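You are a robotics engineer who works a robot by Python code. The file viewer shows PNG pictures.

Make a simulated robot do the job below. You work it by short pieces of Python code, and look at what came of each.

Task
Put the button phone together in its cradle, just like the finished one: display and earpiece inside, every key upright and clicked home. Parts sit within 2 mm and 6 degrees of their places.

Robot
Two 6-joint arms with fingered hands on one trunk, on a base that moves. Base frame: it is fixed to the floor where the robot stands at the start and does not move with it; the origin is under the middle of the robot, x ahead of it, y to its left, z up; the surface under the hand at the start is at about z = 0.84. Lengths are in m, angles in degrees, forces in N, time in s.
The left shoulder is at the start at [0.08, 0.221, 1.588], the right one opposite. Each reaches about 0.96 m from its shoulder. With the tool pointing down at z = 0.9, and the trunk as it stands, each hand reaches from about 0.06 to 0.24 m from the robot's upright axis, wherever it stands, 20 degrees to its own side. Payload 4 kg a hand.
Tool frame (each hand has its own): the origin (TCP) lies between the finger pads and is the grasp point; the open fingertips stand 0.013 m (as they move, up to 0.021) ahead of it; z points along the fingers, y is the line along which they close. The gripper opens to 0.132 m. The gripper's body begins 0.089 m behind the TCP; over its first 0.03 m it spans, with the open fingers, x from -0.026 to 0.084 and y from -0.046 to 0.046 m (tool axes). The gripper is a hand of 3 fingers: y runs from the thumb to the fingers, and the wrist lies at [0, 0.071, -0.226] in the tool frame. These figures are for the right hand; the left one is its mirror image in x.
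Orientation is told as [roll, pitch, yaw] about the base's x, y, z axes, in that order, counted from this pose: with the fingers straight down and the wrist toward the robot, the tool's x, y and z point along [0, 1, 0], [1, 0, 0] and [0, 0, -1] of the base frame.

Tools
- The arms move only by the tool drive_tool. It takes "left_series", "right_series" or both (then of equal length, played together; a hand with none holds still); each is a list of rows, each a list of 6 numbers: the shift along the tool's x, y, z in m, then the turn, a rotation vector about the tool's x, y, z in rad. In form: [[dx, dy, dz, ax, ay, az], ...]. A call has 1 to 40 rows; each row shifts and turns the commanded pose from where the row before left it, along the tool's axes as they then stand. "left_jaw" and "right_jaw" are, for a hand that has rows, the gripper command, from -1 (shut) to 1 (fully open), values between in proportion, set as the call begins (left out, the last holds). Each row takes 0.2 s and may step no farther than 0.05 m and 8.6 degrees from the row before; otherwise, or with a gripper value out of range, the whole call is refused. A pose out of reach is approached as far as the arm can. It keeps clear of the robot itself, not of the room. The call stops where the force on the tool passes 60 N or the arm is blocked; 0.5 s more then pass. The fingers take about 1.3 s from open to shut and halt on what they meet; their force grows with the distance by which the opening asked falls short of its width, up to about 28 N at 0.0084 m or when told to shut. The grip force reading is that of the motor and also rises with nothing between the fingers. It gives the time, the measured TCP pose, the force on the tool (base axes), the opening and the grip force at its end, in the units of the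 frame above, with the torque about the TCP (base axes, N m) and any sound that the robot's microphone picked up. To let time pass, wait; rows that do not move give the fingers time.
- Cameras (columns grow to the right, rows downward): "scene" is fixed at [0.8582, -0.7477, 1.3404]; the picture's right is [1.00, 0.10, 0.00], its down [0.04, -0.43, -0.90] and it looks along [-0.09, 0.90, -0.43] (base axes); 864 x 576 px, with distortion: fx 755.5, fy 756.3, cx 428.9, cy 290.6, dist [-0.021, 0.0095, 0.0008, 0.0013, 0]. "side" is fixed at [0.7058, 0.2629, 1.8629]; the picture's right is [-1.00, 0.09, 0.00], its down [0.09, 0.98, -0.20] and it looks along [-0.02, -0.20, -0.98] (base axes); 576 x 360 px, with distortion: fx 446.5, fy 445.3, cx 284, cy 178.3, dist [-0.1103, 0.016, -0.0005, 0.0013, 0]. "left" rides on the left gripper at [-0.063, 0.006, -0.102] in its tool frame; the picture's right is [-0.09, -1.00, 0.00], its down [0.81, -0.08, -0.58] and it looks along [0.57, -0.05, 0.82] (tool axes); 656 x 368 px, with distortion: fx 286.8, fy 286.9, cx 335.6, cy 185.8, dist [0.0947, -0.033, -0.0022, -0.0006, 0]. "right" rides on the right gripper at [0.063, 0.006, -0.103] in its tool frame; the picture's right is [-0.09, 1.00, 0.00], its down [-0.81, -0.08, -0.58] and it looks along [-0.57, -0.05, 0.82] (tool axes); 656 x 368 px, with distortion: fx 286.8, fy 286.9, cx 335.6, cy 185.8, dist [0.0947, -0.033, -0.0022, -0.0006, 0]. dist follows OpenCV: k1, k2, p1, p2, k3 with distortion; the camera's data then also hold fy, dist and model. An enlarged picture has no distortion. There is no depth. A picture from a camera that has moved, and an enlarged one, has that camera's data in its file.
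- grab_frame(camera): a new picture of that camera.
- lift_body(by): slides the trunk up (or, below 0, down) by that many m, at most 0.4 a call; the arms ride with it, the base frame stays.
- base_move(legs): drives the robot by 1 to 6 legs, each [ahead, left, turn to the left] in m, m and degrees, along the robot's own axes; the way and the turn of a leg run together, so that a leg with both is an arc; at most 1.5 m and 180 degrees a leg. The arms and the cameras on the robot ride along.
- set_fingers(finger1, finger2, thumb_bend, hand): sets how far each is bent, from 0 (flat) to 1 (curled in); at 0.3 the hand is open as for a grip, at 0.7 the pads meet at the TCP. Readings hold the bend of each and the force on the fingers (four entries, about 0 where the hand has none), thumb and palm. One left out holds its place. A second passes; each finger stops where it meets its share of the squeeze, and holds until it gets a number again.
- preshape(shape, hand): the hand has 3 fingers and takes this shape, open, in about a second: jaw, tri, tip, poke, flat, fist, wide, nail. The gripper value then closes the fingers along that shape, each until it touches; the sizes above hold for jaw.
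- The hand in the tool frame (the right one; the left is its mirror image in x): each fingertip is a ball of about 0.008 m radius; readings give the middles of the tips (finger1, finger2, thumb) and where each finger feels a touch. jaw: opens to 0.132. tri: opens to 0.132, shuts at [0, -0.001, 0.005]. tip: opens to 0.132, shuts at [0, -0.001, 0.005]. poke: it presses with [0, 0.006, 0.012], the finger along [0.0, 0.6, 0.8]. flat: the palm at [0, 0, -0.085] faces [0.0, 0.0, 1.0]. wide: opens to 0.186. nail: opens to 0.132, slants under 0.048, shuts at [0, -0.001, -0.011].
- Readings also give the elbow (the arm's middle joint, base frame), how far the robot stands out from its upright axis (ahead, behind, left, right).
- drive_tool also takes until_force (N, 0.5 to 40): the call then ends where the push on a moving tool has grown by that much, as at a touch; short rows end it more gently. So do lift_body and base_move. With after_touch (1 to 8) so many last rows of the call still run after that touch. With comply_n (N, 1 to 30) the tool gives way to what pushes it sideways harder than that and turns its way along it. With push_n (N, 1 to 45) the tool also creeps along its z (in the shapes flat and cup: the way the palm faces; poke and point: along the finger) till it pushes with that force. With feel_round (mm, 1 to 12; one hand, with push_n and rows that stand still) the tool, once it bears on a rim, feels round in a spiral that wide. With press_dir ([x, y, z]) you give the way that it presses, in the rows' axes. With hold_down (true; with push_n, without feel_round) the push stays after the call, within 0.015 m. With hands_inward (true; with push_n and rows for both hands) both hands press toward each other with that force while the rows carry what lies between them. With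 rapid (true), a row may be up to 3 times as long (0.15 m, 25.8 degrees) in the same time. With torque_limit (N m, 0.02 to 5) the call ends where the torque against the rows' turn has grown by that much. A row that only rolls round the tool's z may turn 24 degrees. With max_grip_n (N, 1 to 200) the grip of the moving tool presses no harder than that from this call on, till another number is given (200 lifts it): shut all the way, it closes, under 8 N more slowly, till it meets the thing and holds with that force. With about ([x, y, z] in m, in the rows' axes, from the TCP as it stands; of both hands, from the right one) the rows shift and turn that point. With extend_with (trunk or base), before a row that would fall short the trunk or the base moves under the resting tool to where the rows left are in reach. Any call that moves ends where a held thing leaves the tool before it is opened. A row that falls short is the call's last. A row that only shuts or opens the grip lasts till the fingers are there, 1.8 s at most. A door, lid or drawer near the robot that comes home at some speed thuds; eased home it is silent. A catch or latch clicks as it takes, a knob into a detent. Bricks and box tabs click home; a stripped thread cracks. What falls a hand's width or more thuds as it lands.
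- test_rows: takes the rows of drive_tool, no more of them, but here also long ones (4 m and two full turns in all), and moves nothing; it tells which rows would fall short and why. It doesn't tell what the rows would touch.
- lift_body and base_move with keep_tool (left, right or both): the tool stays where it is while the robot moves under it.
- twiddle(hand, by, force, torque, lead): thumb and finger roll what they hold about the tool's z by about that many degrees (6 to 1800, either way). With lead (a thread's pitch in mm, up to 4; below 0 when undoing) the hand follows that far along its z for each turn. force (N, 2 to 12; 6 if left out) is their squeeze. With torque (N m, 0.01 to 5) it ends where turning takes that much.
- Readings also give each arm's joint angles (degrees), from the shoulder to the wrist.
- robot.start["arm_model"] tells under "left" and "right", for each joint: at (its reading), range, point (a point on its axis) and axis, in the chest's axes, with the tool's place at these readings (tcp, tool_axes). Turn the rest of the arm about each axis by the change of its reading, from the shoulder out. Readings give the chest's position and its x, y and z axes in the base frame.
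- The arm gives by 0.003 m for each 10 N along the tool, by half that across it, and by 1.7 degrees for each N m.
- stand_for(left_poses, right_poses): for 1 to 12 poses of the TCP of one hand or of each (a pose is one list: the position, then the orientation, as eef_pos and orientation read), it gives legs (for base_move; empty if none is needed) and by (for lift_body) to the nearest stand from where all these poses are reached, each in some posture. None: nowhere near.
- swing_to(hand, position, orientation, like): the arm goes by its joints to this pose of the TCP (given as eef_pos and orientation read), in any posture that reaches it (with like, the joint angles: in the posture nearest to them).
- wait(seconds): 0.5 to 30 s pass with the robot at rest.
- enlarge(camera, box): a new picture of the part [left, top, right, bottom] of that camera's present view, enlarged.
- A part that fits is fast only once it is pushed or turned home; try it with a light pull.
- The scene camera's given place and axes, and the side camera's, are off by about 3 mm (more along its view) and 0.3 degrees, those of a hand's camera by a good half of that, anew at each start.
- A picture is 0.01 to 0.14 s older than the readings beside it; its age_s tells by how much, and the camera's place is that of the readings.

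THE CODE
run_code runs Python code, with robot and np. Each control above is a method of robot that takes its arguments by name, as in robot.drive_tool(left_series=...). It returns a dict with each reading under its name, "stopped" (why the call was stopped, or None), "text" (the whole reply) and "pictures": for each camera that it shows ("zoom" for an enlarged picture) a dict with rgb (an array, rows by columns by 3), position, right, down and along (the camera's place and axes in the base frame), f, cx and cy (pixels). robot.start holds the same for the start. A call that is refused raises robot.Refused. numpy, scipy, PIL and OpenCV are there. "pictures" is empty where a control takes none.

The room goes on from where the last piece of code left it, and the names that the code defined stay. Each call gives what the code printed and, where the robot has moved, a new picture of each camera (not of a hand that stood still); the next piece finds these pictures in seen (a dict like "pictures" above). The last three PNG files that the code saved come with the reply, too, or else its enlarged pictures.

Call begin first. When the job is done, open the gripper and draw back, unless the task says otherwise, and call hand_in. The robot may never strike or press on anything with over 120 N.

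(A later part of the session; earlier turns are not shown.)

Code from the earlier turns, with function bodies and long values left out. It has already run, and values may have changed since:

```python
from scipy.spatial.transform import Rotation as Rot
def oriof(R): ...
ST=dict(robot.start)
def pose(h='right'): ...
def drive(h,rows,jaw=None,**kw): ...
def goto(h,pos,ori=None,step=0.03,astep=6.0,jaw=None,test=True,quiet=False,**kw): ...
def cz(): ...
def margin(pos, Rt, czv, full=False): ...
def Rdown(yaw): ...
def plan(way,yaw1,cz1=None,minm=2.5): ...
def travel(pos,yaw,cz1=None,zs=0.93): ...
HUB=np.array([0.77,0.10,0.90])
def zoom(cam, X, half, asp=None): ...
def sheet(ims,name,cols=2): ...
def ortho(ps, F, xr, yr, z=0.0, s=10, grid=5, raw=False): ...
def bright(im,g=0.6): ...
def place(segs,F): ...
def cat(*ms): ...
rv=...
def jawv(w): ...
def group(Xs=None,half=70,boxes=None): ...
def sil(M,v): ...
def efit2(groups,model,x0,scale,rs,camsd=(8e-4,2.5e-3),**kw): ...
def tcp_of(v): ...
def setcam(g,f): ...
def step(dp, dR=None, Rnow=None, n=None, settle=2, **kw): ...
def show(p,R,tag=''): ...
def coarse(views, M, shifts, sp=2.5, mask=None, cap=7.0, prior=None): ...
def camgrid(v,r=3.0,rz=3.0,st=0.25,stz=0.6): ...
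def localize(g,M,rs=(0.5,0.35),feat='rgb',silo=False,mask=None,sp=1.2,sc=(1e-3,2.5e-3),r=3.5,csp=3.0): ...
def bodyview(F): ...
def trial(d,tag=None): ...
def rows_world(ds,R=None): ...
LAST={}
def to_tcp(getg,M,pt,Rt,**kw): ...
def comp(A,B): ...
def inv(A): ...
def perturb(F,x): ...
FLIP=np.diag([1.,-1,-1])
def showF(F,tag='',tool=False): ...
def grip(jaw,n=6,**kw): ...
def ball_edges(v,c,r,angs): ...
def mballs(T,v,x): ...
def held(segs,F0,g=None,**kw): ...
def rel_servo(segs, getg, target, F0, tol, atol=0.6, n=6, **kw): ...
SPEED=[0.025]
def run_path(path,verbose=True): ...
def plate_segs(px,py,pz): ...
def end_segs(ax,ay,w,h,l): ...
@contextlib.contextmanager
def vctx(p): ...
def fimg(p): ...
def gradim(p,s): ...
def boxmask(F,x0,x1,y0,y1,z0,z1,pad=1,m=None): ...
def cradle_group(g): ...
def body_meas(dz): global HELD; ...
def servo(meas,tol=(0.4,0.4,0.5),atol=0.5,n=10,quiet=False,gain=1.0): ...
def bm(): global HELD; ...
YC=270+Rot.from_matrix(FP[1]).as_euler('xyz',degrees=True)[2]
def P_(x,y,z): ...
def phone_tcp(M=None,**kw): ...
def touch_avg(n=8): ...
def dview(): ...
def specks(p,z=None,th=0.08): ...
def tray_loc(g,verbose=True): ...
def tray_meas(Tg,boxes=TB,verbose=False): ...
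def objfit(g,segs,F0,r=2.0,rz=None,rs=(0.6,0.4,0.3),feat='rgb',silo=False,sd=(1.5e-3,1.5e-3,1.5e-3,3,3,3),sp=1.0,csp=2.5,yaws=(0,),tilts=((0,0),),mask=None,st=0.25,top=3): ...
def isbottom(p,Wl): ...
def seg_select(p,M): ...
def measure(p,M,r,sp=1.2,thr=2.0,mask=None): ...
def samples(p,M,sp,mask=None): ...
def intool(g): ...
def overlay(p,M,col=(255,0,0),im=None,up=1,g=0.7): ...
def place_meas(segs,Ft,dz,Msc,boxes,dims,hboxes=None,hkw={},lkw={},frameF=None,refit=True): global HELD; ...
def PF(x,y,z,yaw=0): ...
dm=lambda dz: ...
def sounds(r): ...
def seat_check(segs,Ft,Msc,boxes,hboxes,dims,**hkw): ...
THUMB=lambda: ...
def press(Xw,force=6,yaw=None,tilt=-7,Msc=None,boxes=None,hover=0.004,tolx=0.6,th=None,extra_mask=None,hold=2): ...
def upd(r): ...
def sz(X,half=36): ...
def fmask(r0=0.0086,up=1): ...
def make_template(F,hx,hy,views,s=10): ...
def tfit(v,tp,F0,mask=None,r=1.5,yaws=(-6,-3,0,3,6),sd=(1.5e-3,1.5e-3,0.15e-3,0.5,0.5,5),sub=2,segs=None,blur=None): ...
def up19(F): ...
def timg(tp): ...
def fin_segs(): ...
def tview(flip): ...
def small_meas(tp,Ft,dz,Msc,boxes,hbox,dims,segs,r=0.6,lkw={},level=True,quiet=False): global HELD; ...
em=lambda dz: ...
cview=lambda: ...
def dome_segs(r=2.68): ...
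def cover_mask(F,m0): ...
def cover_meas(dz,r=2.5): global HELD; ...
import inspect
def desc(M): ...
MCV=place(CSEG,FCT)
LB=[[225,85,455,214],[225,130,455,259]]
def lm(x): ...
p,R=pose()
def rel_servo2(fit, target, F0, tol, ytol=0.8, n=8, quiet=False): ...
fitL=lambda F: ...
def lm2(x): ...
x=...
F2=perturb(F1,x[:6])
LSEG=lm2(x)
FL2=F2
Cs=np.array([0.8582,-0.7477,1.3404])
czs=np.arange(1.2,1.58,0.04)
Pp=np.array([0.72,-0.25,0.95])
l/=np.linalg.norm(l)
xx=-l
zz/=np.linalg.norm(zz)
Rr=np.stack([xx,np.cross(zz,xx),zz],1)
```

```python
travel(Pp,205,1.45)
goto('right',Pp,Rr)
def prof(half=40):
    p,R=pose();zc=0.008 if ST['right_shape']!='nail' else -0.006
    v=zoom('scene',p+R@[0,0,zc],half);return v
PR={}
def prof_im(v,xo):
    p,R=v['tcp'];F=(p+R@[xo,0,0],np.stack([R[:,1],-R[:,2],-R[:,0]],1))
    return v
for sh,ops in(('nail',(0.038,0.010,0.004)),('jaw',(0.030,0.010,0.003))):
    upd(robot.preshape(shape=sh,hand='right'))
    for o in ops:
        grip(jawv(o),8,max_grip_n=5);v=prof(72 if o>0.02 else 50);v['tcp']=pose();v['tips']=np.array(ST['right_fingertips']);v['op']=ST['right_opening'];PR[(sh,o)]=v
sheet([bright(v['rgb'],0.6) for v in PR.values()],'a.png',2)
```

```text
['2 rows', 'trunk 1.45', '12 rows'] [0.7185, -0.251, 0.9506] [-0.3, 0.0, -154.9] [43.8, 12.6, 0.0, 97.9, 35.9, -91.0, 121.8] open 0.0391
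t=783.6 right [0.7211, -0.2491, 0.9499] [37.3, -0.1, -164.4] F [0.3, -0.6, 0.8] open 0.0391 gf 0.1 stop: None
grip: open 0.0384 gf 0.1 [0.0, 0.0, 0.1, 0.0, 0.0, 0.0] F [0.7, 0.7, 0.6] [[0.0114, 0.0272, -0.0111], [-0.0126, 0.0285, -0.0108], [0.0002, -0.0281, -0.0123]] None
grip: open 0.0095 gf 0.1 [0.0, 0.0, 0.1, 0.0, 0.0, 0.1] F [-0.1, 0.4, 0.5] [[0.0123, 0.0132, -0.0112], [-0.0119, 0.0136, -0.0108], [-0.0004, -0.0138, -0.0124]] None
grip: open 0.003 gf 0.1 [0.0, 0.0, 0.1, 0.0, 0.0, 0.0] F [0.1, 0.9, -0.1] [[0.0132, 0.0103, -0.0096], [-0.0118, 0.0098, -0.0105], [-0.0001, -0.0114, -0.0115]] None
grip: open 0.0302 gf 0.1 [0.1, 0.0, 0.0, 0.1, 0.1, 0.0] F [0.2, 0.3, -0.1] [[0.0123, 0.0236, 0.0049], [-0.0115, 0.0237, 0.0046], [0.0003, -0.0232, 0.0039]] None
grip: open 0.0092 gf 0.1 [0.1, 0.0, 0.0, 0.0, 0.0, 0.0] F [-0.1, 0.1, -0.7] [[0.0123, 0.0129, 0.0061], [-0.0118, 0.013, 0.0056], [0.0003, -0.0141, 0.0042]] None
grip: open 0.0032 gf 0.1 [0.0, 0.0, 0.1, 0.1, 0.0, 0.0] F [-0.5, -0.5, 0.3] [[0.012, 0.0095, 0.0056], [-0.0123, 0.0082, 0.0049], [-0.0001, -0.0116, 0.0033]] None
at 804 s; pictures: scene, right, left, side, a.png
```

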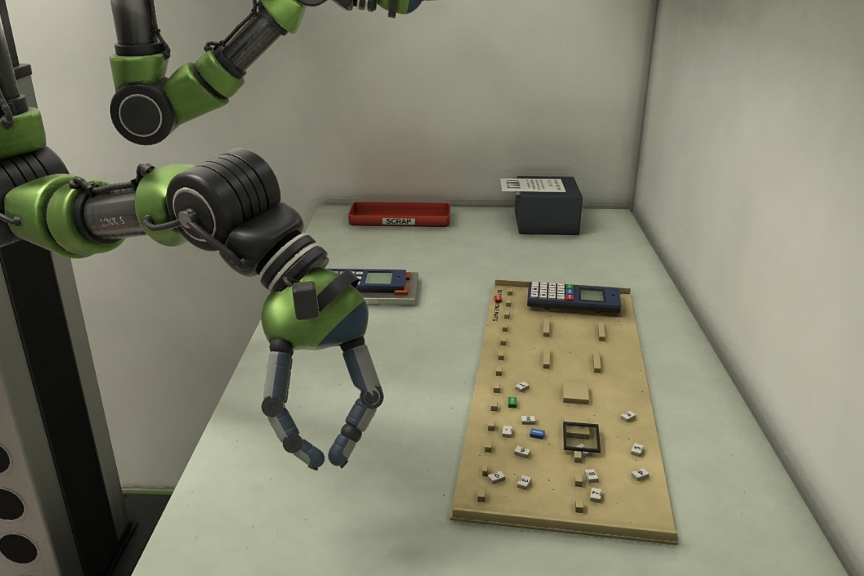

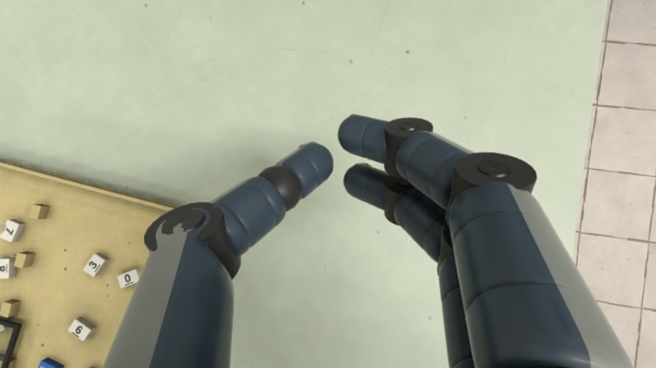

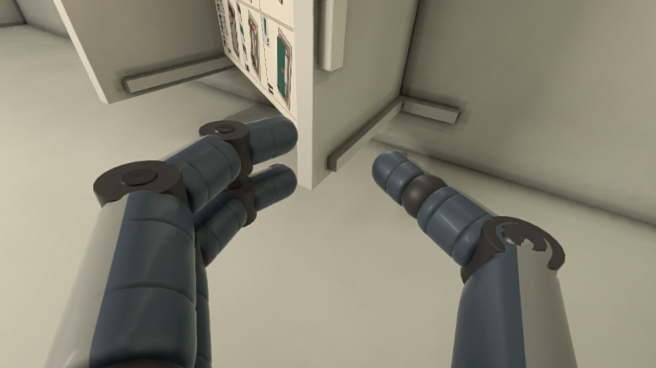

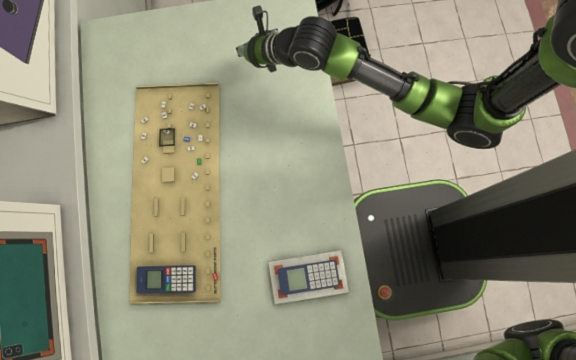

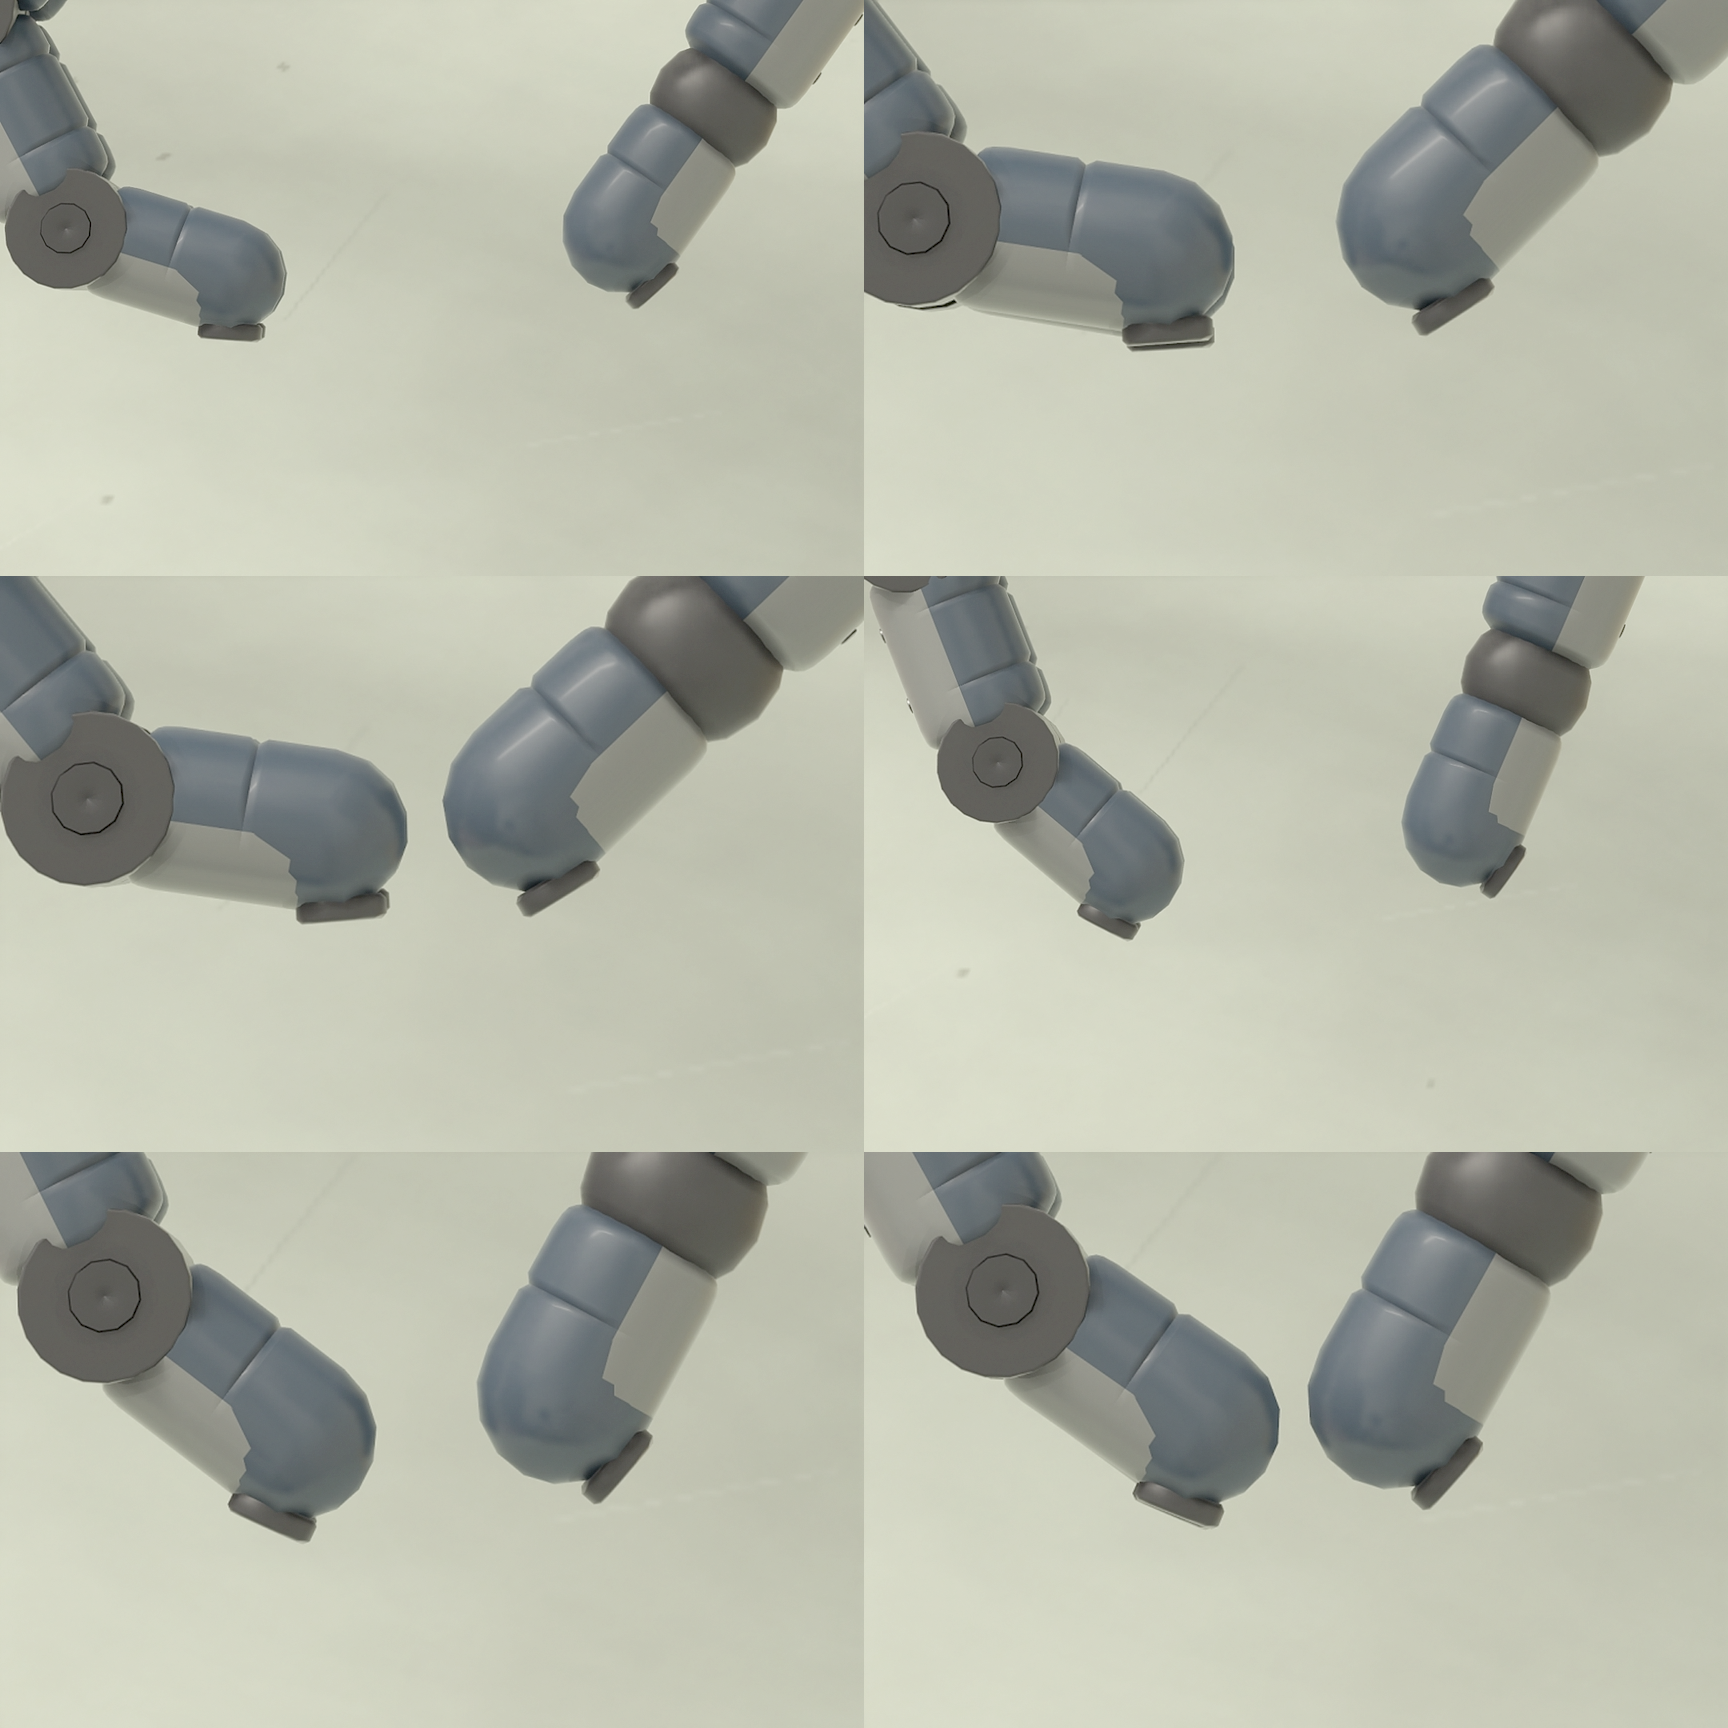

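```python
ims=[]
for k,v in PR.items():
    p,R=v['tcp'];F=(p+R@[0.006,0,0],np.stack([R[:,1],-R[:,2],np.cross(R[:,1],-R[:,2])],1))
    zc=10 if k[0]=='nail' else -6
    w=40 if k[1]>0.02 else 24;s=11 if k[1]>0.02 else 18
    im=bright(ortho(v,F,(-w,w),(zc-15,zc+9),0,s,grid=2),0.6);ims.append(im)
sheet(ims,'a.png',2)
```

```text
at 804 s; pictures: a.png
```

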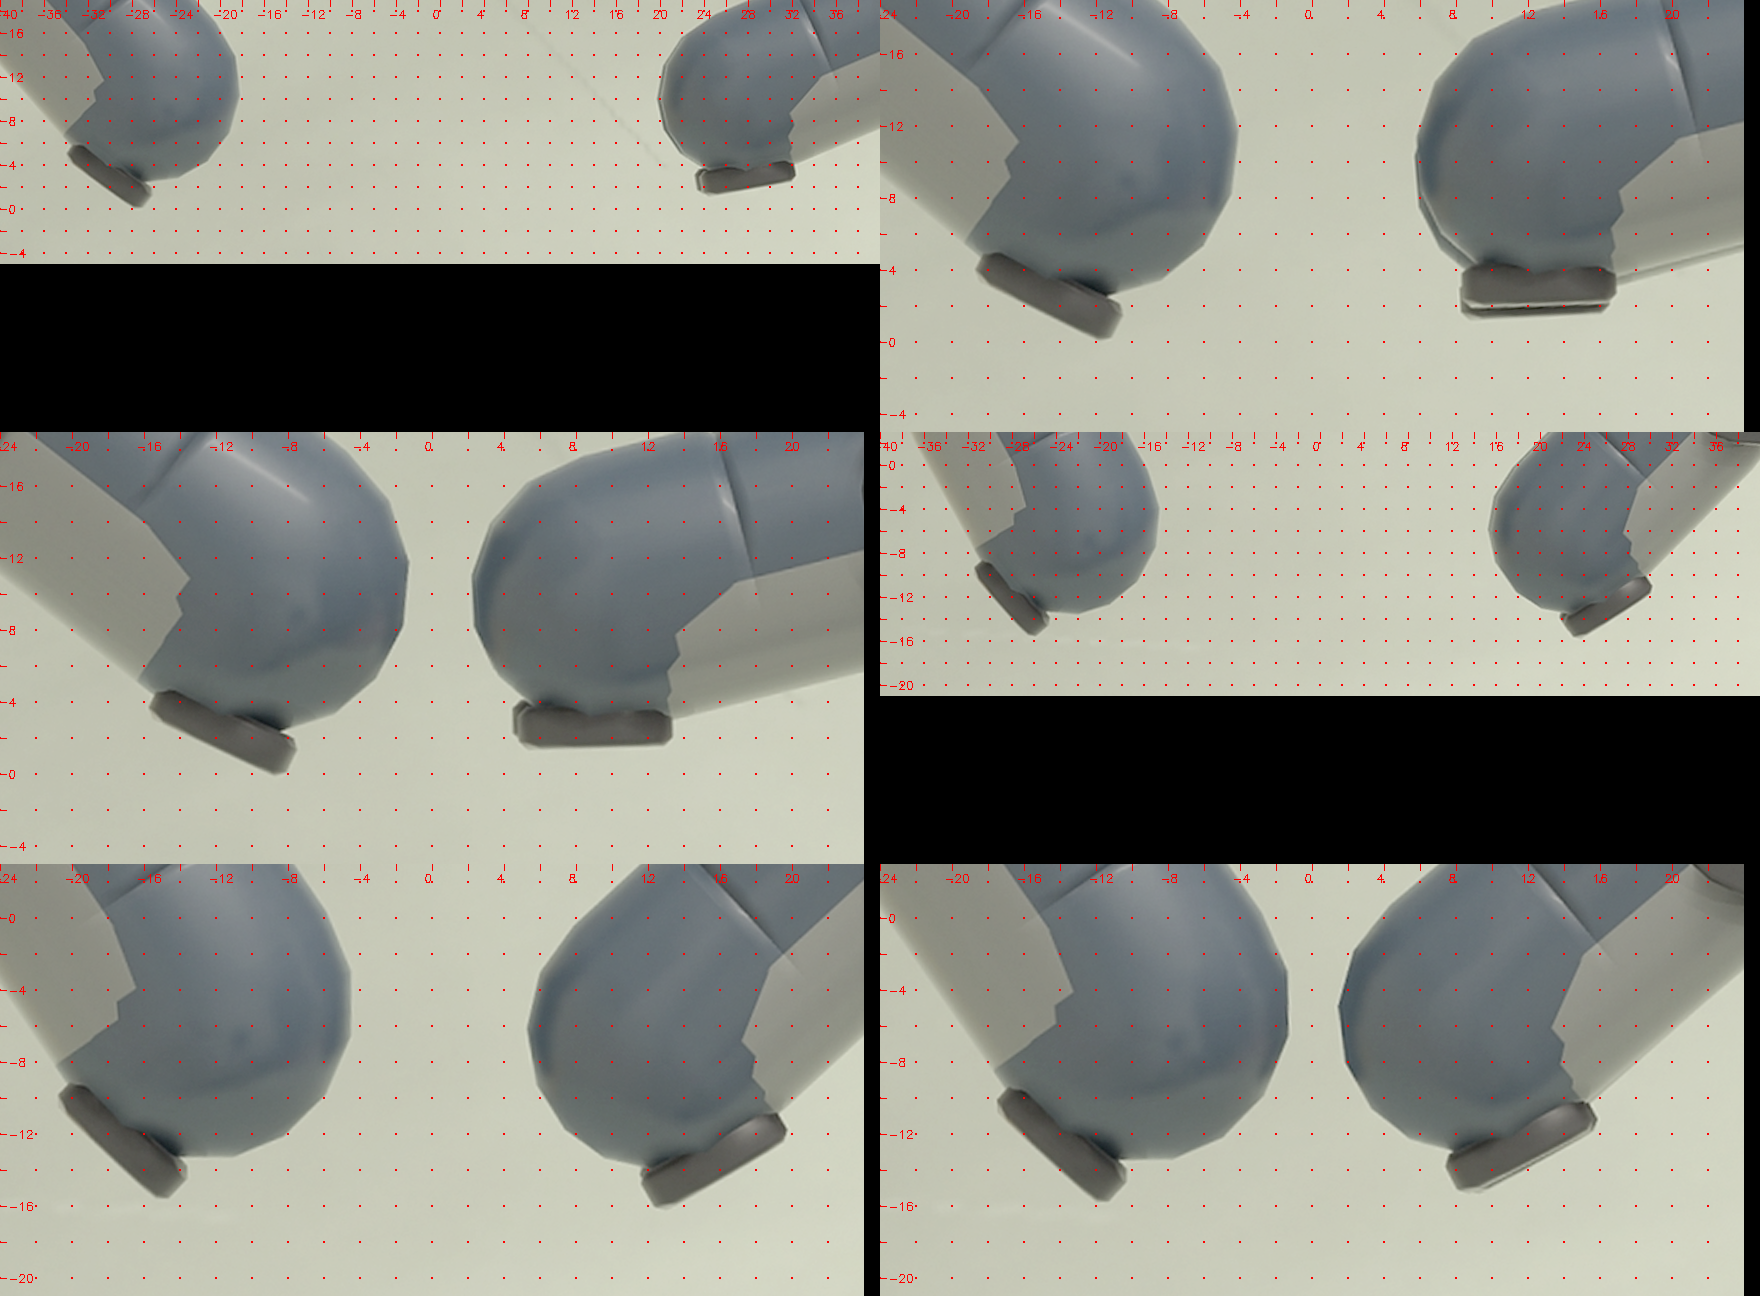

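```python
goto('right',Pp,Rdown(205),quiet=True)
upd(robot.preshape(shape='nail',hand='right'));grip(jawv(0.0375),6,max_grip_n=5)
tg=(np.array([0.003,-0.0022,-0.0030]),FLIP)
Tg=comp(FL2,inv(tg));YL=270-2.4
travel(Tg[0]+[0,0,0.025],YL,1.33)
goto('right',Tg[0]-Tg[1][:,2]*0.010,Tg[1],quiet=True)
fitL=lambda F:held(LSEG,F,group(boxes=LB),r=2.5)
ok=rel_servo2(fitL,(tg[0]+[0,0,0.004],FLIP),(tg[0]+[0,0,0.010],FLIP),(0.6,0.5,0.7))
sheet([overlay(v,place(LSEG,LAST['rel'])) for v in LAST['gt']],'a.png',2)
```

```text
grip: open 0.0377 gf 0.0 [0.1, 0.0, 0.1, 0.1, 0.1, 0.1] F [0.1, 0.3, -0.1] [[0.0121, 0.0275, -0.0105], [-0.0123, 0.0261, -0.0105], [-0.0002, -0.028, -0.0123]] None
['11 rows', 'trunk 1.33', '4 rows'] [0.9502, -0.076, 0.8759] [0.0, 0.0, -92.2] [17.4, 49.9, 0.0, 44.1, 39.8, -100.4, 83.5] open 0.0377
held (0.95,480) [ 2.69 -2.28  6.53] [-0.08 -0.03  0.37]
held (0.94,480) [ 2.63 -1.74  2.13] [-0.04  0.14  0.39]
held (0.95,475) [ 3.87 -1.41  0.66] [0.06 0.11 0.32]
held (0.94,474) [ 3.42 -2.06  0.36] [0.01 0.12 0.36]
  [3] err tool mm [ 0.43  0.16 -0.64] deg [-0.   -0.02  0.36] OK
at 821 s; pictures: scene, right, left, side, a.png
```

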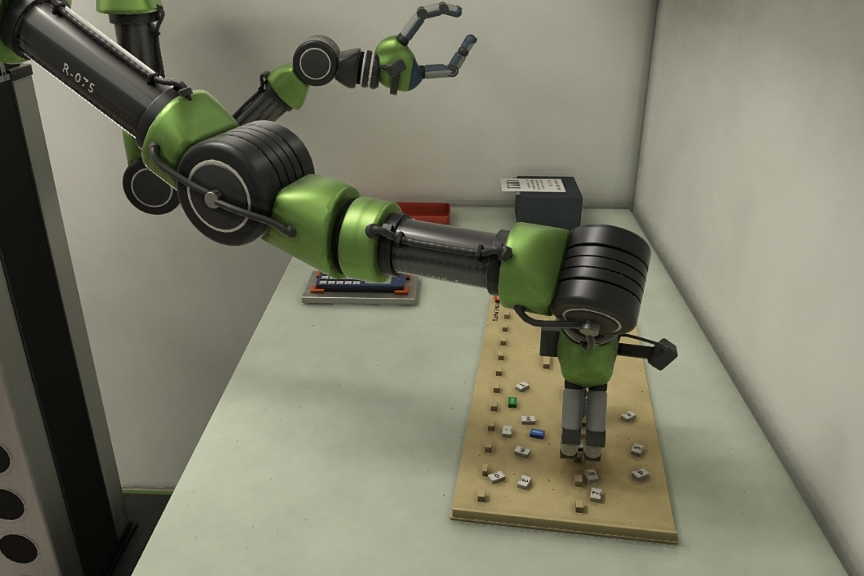

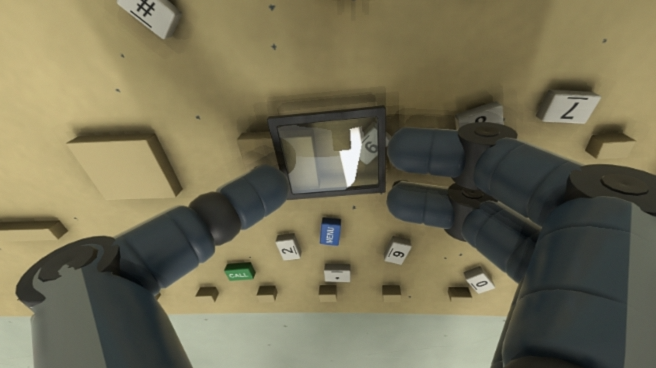

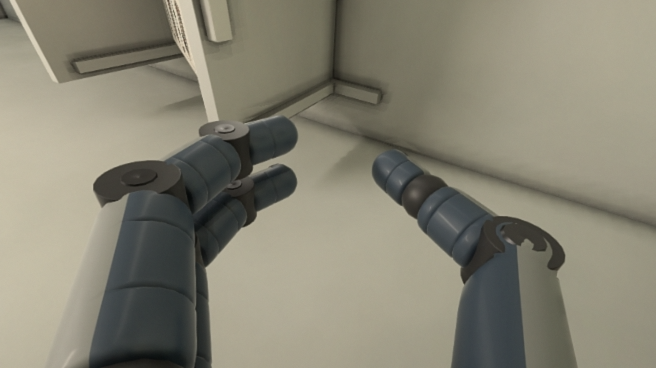

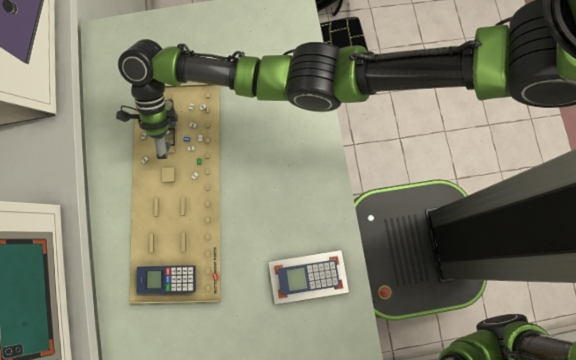

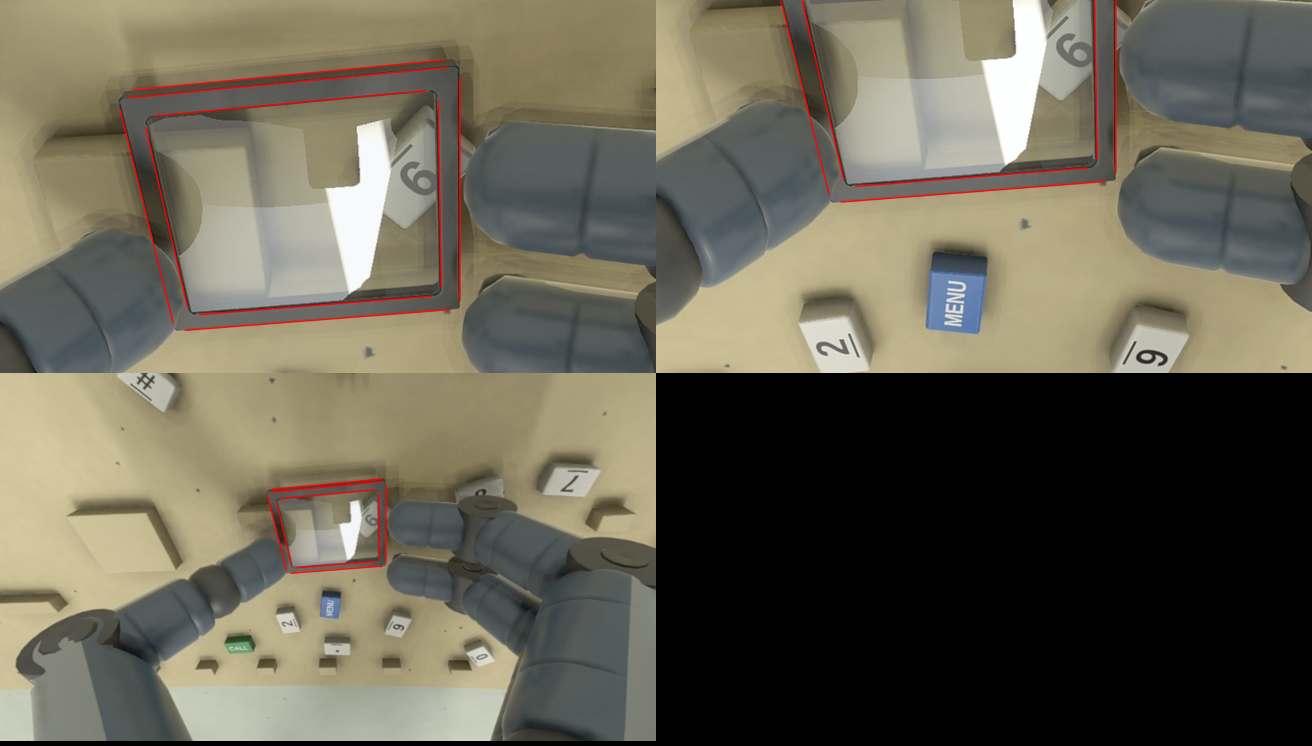

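```python
r=drive('right',[[0,0,0.0007,0,0,0]]*9,until_force=1.5);print(r['stopped'],r['right_force'],r['right_finger forces'])
Fq=held(LSEG,(np.array([0.003,-0.002,-0.0035]),FLIP),group(boxes=LB),r=2)
sheet([overlay(v,place(LSEG,Fq)) for v in LAST['gt']]+[sz(FL2[0],40)],'a.png',2)
```

```text
None [0.3, -0.2, 1.0] [0.0, 0.1, 0.0, 0.0, 0.5, 0.0]
held (0.90,446) [ 3.28 -2.14 -4.9 ] [-3.33  0.16  0.36]
at 823 s; pictures: scene, right, side, a.png
```

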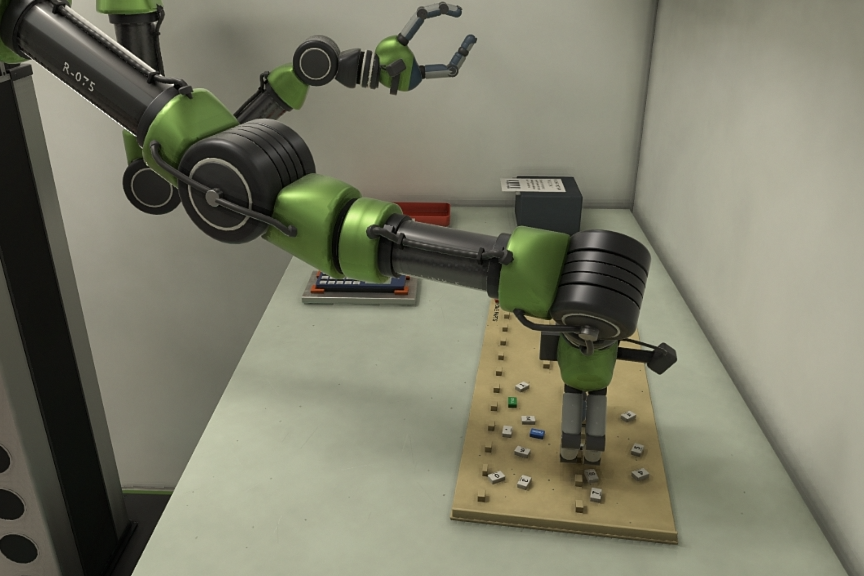

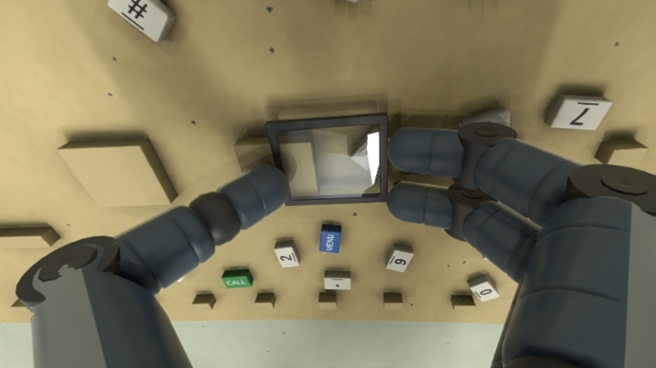

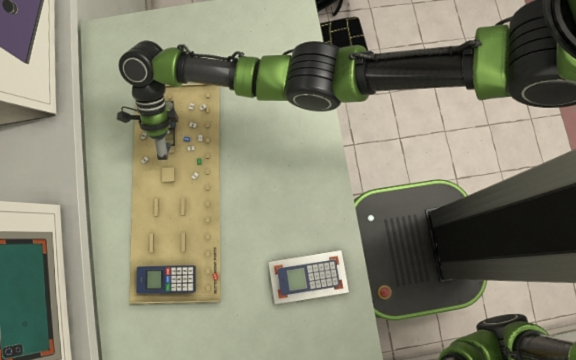

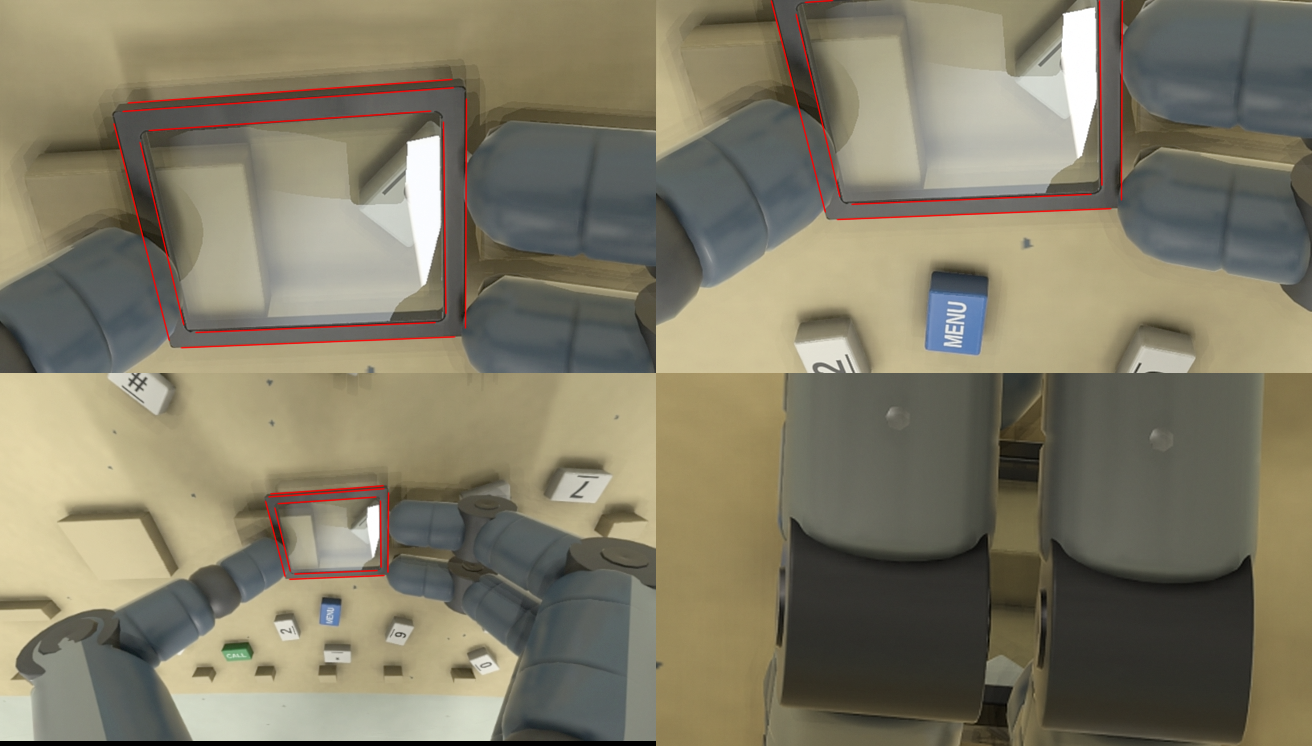

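```python
r=drive('right',[[0,0,0,np.radians(-0.6),0,0]]*4+[[0]*6]*4,about=[0,-0.025,-0.0036],push_n=1.0);print(r['stopped'],r['right_force'],r['right_finger forces'])
Fq=held(LSEG,(np.array([0.003,-0.002,-0.004]),FLIP),group(boxes=LB),r=2)
```

```text
None [-1.5, -0.7, 1.5] [0.0, 0.0, 0.0, 0.0, 1.9, 0.1]
held (0.91,460) [ 3.19 -1.86 -3.24] [-0.96  1.    0.13]
at 825 s; pictures: scene, side, 1745_zoom.png, 1746_zoom.png
```

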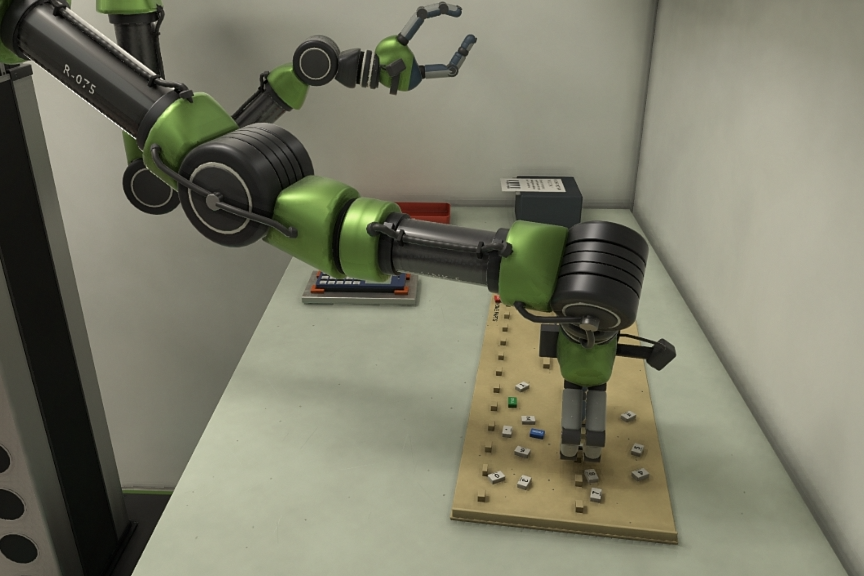

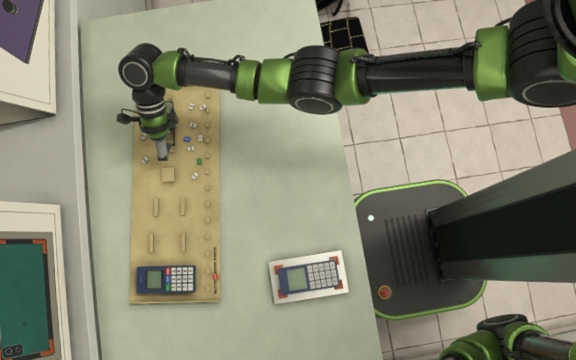

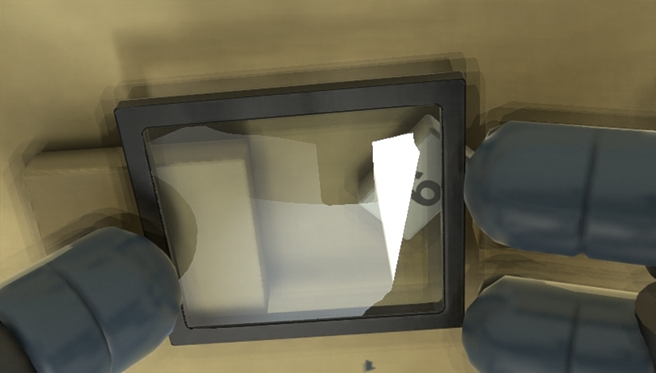

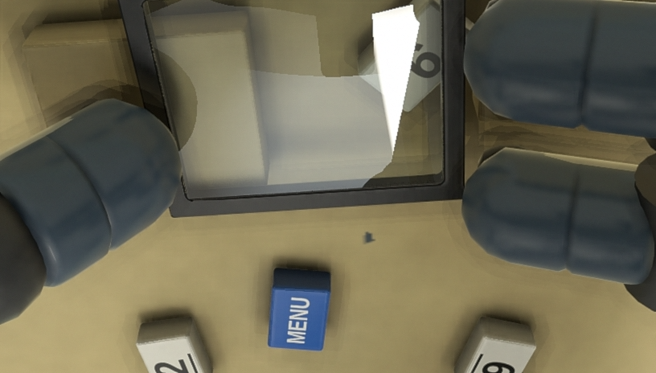

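```python
r=grip(jawv(0.026),8,max_grip_n=5,push_n=1.0)
if r['right_opening']>0.029:
    r=grip(-1,3,max_grip_n=5)
    HELD=held(LSEG,Fq,group(boxes=LB),r=2)
    r=step([0,0,0.008],n=4);print(r['right_opening'],r['right_finger forces'])
HELD=held(LSEG,Fq,group(boxes=LB),r=2)
sheet([overlay(v,place(LSEG,HELD)) for v in LAST['gt']]+[sz(FL2[0],40)],'a.png',2)
```

```text
grip: open 0.0322 gf 5.2 [2.3, 2.3, 0.1, 0.0, 5.1, 0.0] F [-0.4, -0.2, 1.8] [[0.0123, 0.0245, -0.0098], [-0.0118, 0.0241, -0.0103], [-0.0001, -0.0253, -0.0122]] None
grip: open 0.0322 gf 5.0 [2.3, 2.4, 0.1, 0.1, 5.2, 0.1] F [-0.7, -1.3, 1.4] [[0.0123, 0.0245, -0.0098], [-0.0118, 0.0241, -0.0103], [-0.0001, -0.0253, -0.0122]] None
held (0.93,390) [ 2.94 -2.07 -2.6 ] [-0.79  1.05  0.19]
0.032 [2.2, 2.1, 0.0, 0.0, 4.7, 0.1]
held (0.87,392) [ 2.93 -2.15 -2.52] [-1.06  0.89  0.22]
at 830 s; pictures: scene, right, side, a.png
```

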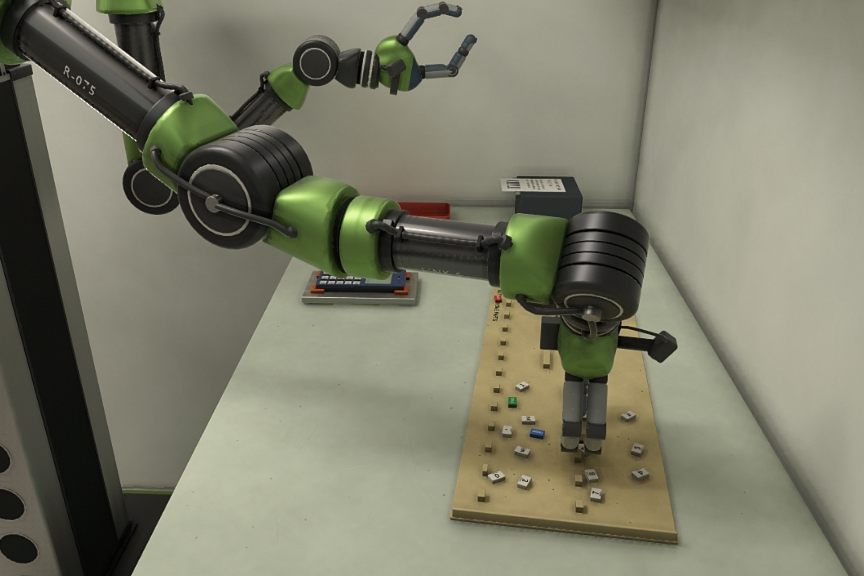

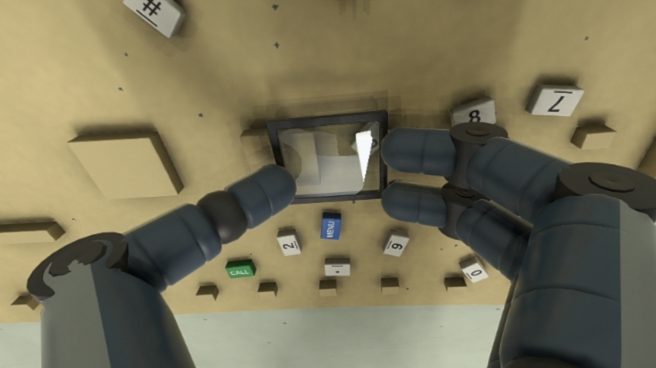

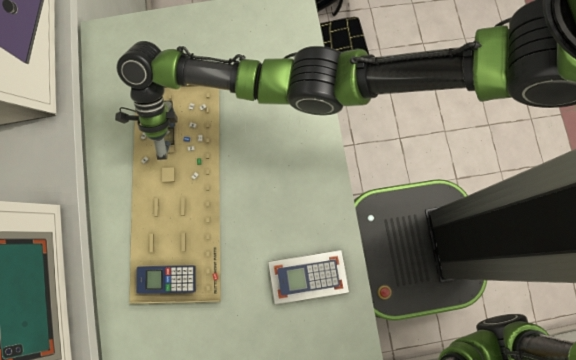

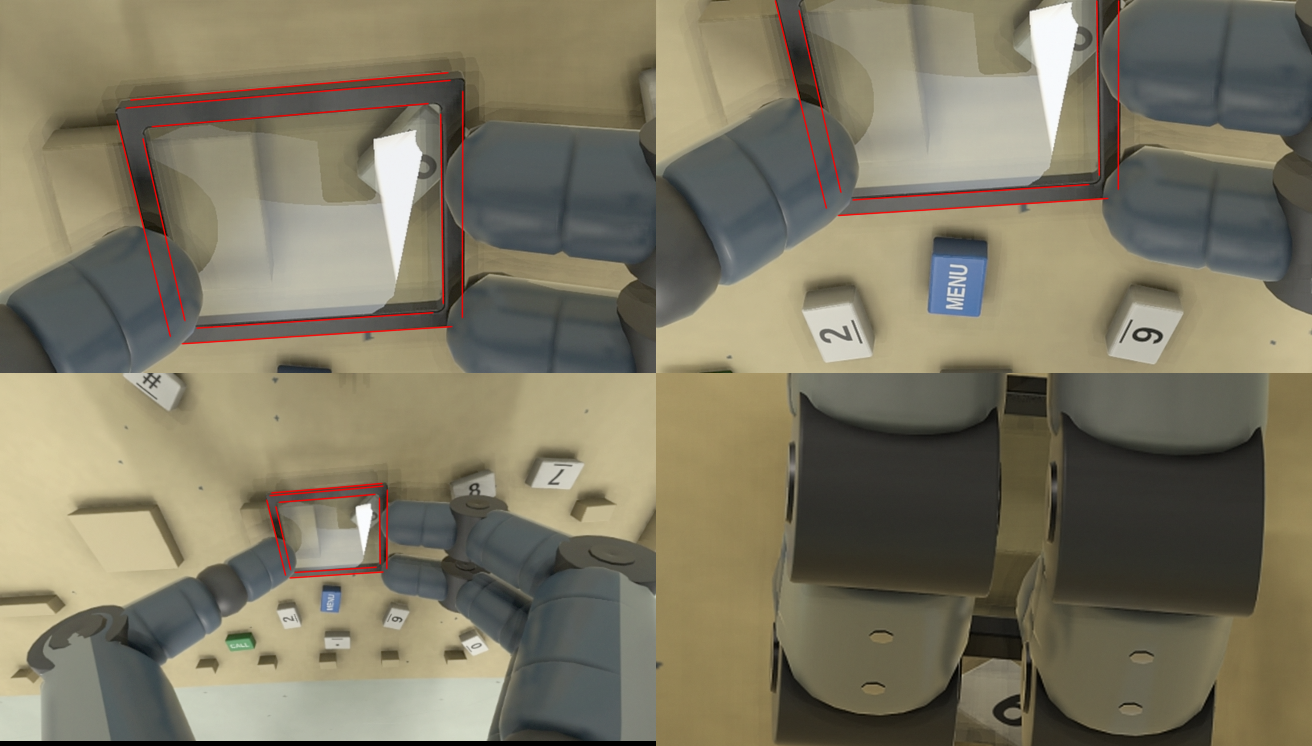

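```python
FLT=PF(56.77,0,2.6)
step([0,0,0.03],n=6)
SPEED[0]=0.0125
Tg=comp((FLT[0]+[0,0,0.012],FLT[1]),inv(HELD))
travel(Tg[0]+[0,0,0.01],YC,1.40)
goto('right',Tg[0],Tg[1],quiet=True)
HELD=held(LSEG,HELD,group(boxes=LB),r=1)
LSB=[[200,0,470,151],[215,170,455,305]]
LD=(-19,19,-22,22,-2.6,0)
m=place_meas(LSEG,FLT,0.006,MCV,LSB,LD,hboxes=LB)
ok=servo(m,tol=(0.4,0.4,0.8),atol=(0.5,0.5,0.3),quiet=True,n=6)
sheet([overlay(v,cat(MCV,place(LSEG,comp(LAST['tcp'],HELD)))) for v in LAST['g'][:4]],'a.png',2)
```

```text
['4 rows', 'trunk 1.40', '40 rows'] [0.6757, 0.28, 0.8821] [0.0, -0.1, -86.7] [-24.7, 7.4, 0.0, 102.0, 35.5, -89.9, 121.3] open 0.032
held (0.85,390) [ 3.06 -2.23 -2.43] [-1.35  1.    0.23]
   part off [ 0.44  1.84 11.84] [-0.41  0.08 -0.06] fit 0.98/675 0.86 F [0.3, -0.7, 0.2] [2.1 2.  4.4]
   part off [-0.74  0.17  4.81] [ 0.27  1.13 -0.17] fit 0.97/722 0.94 F [-0.6, 0.6, 0.5] [2.1 1.9 4.4]
   part off [ 0.2  -0.1   6.33] [ 0.43  0.34 -0.26] fit 0.97/722 0.91 F [0.2, 0.5, 0.6] [2.1 1.9 4.4]
  [2] err tool mm [-0.19 -0.06  0.33] deg [-0.41 -0.36  0.26] OK
at 846 s; pictures: scene, right, left, side, a.png
```

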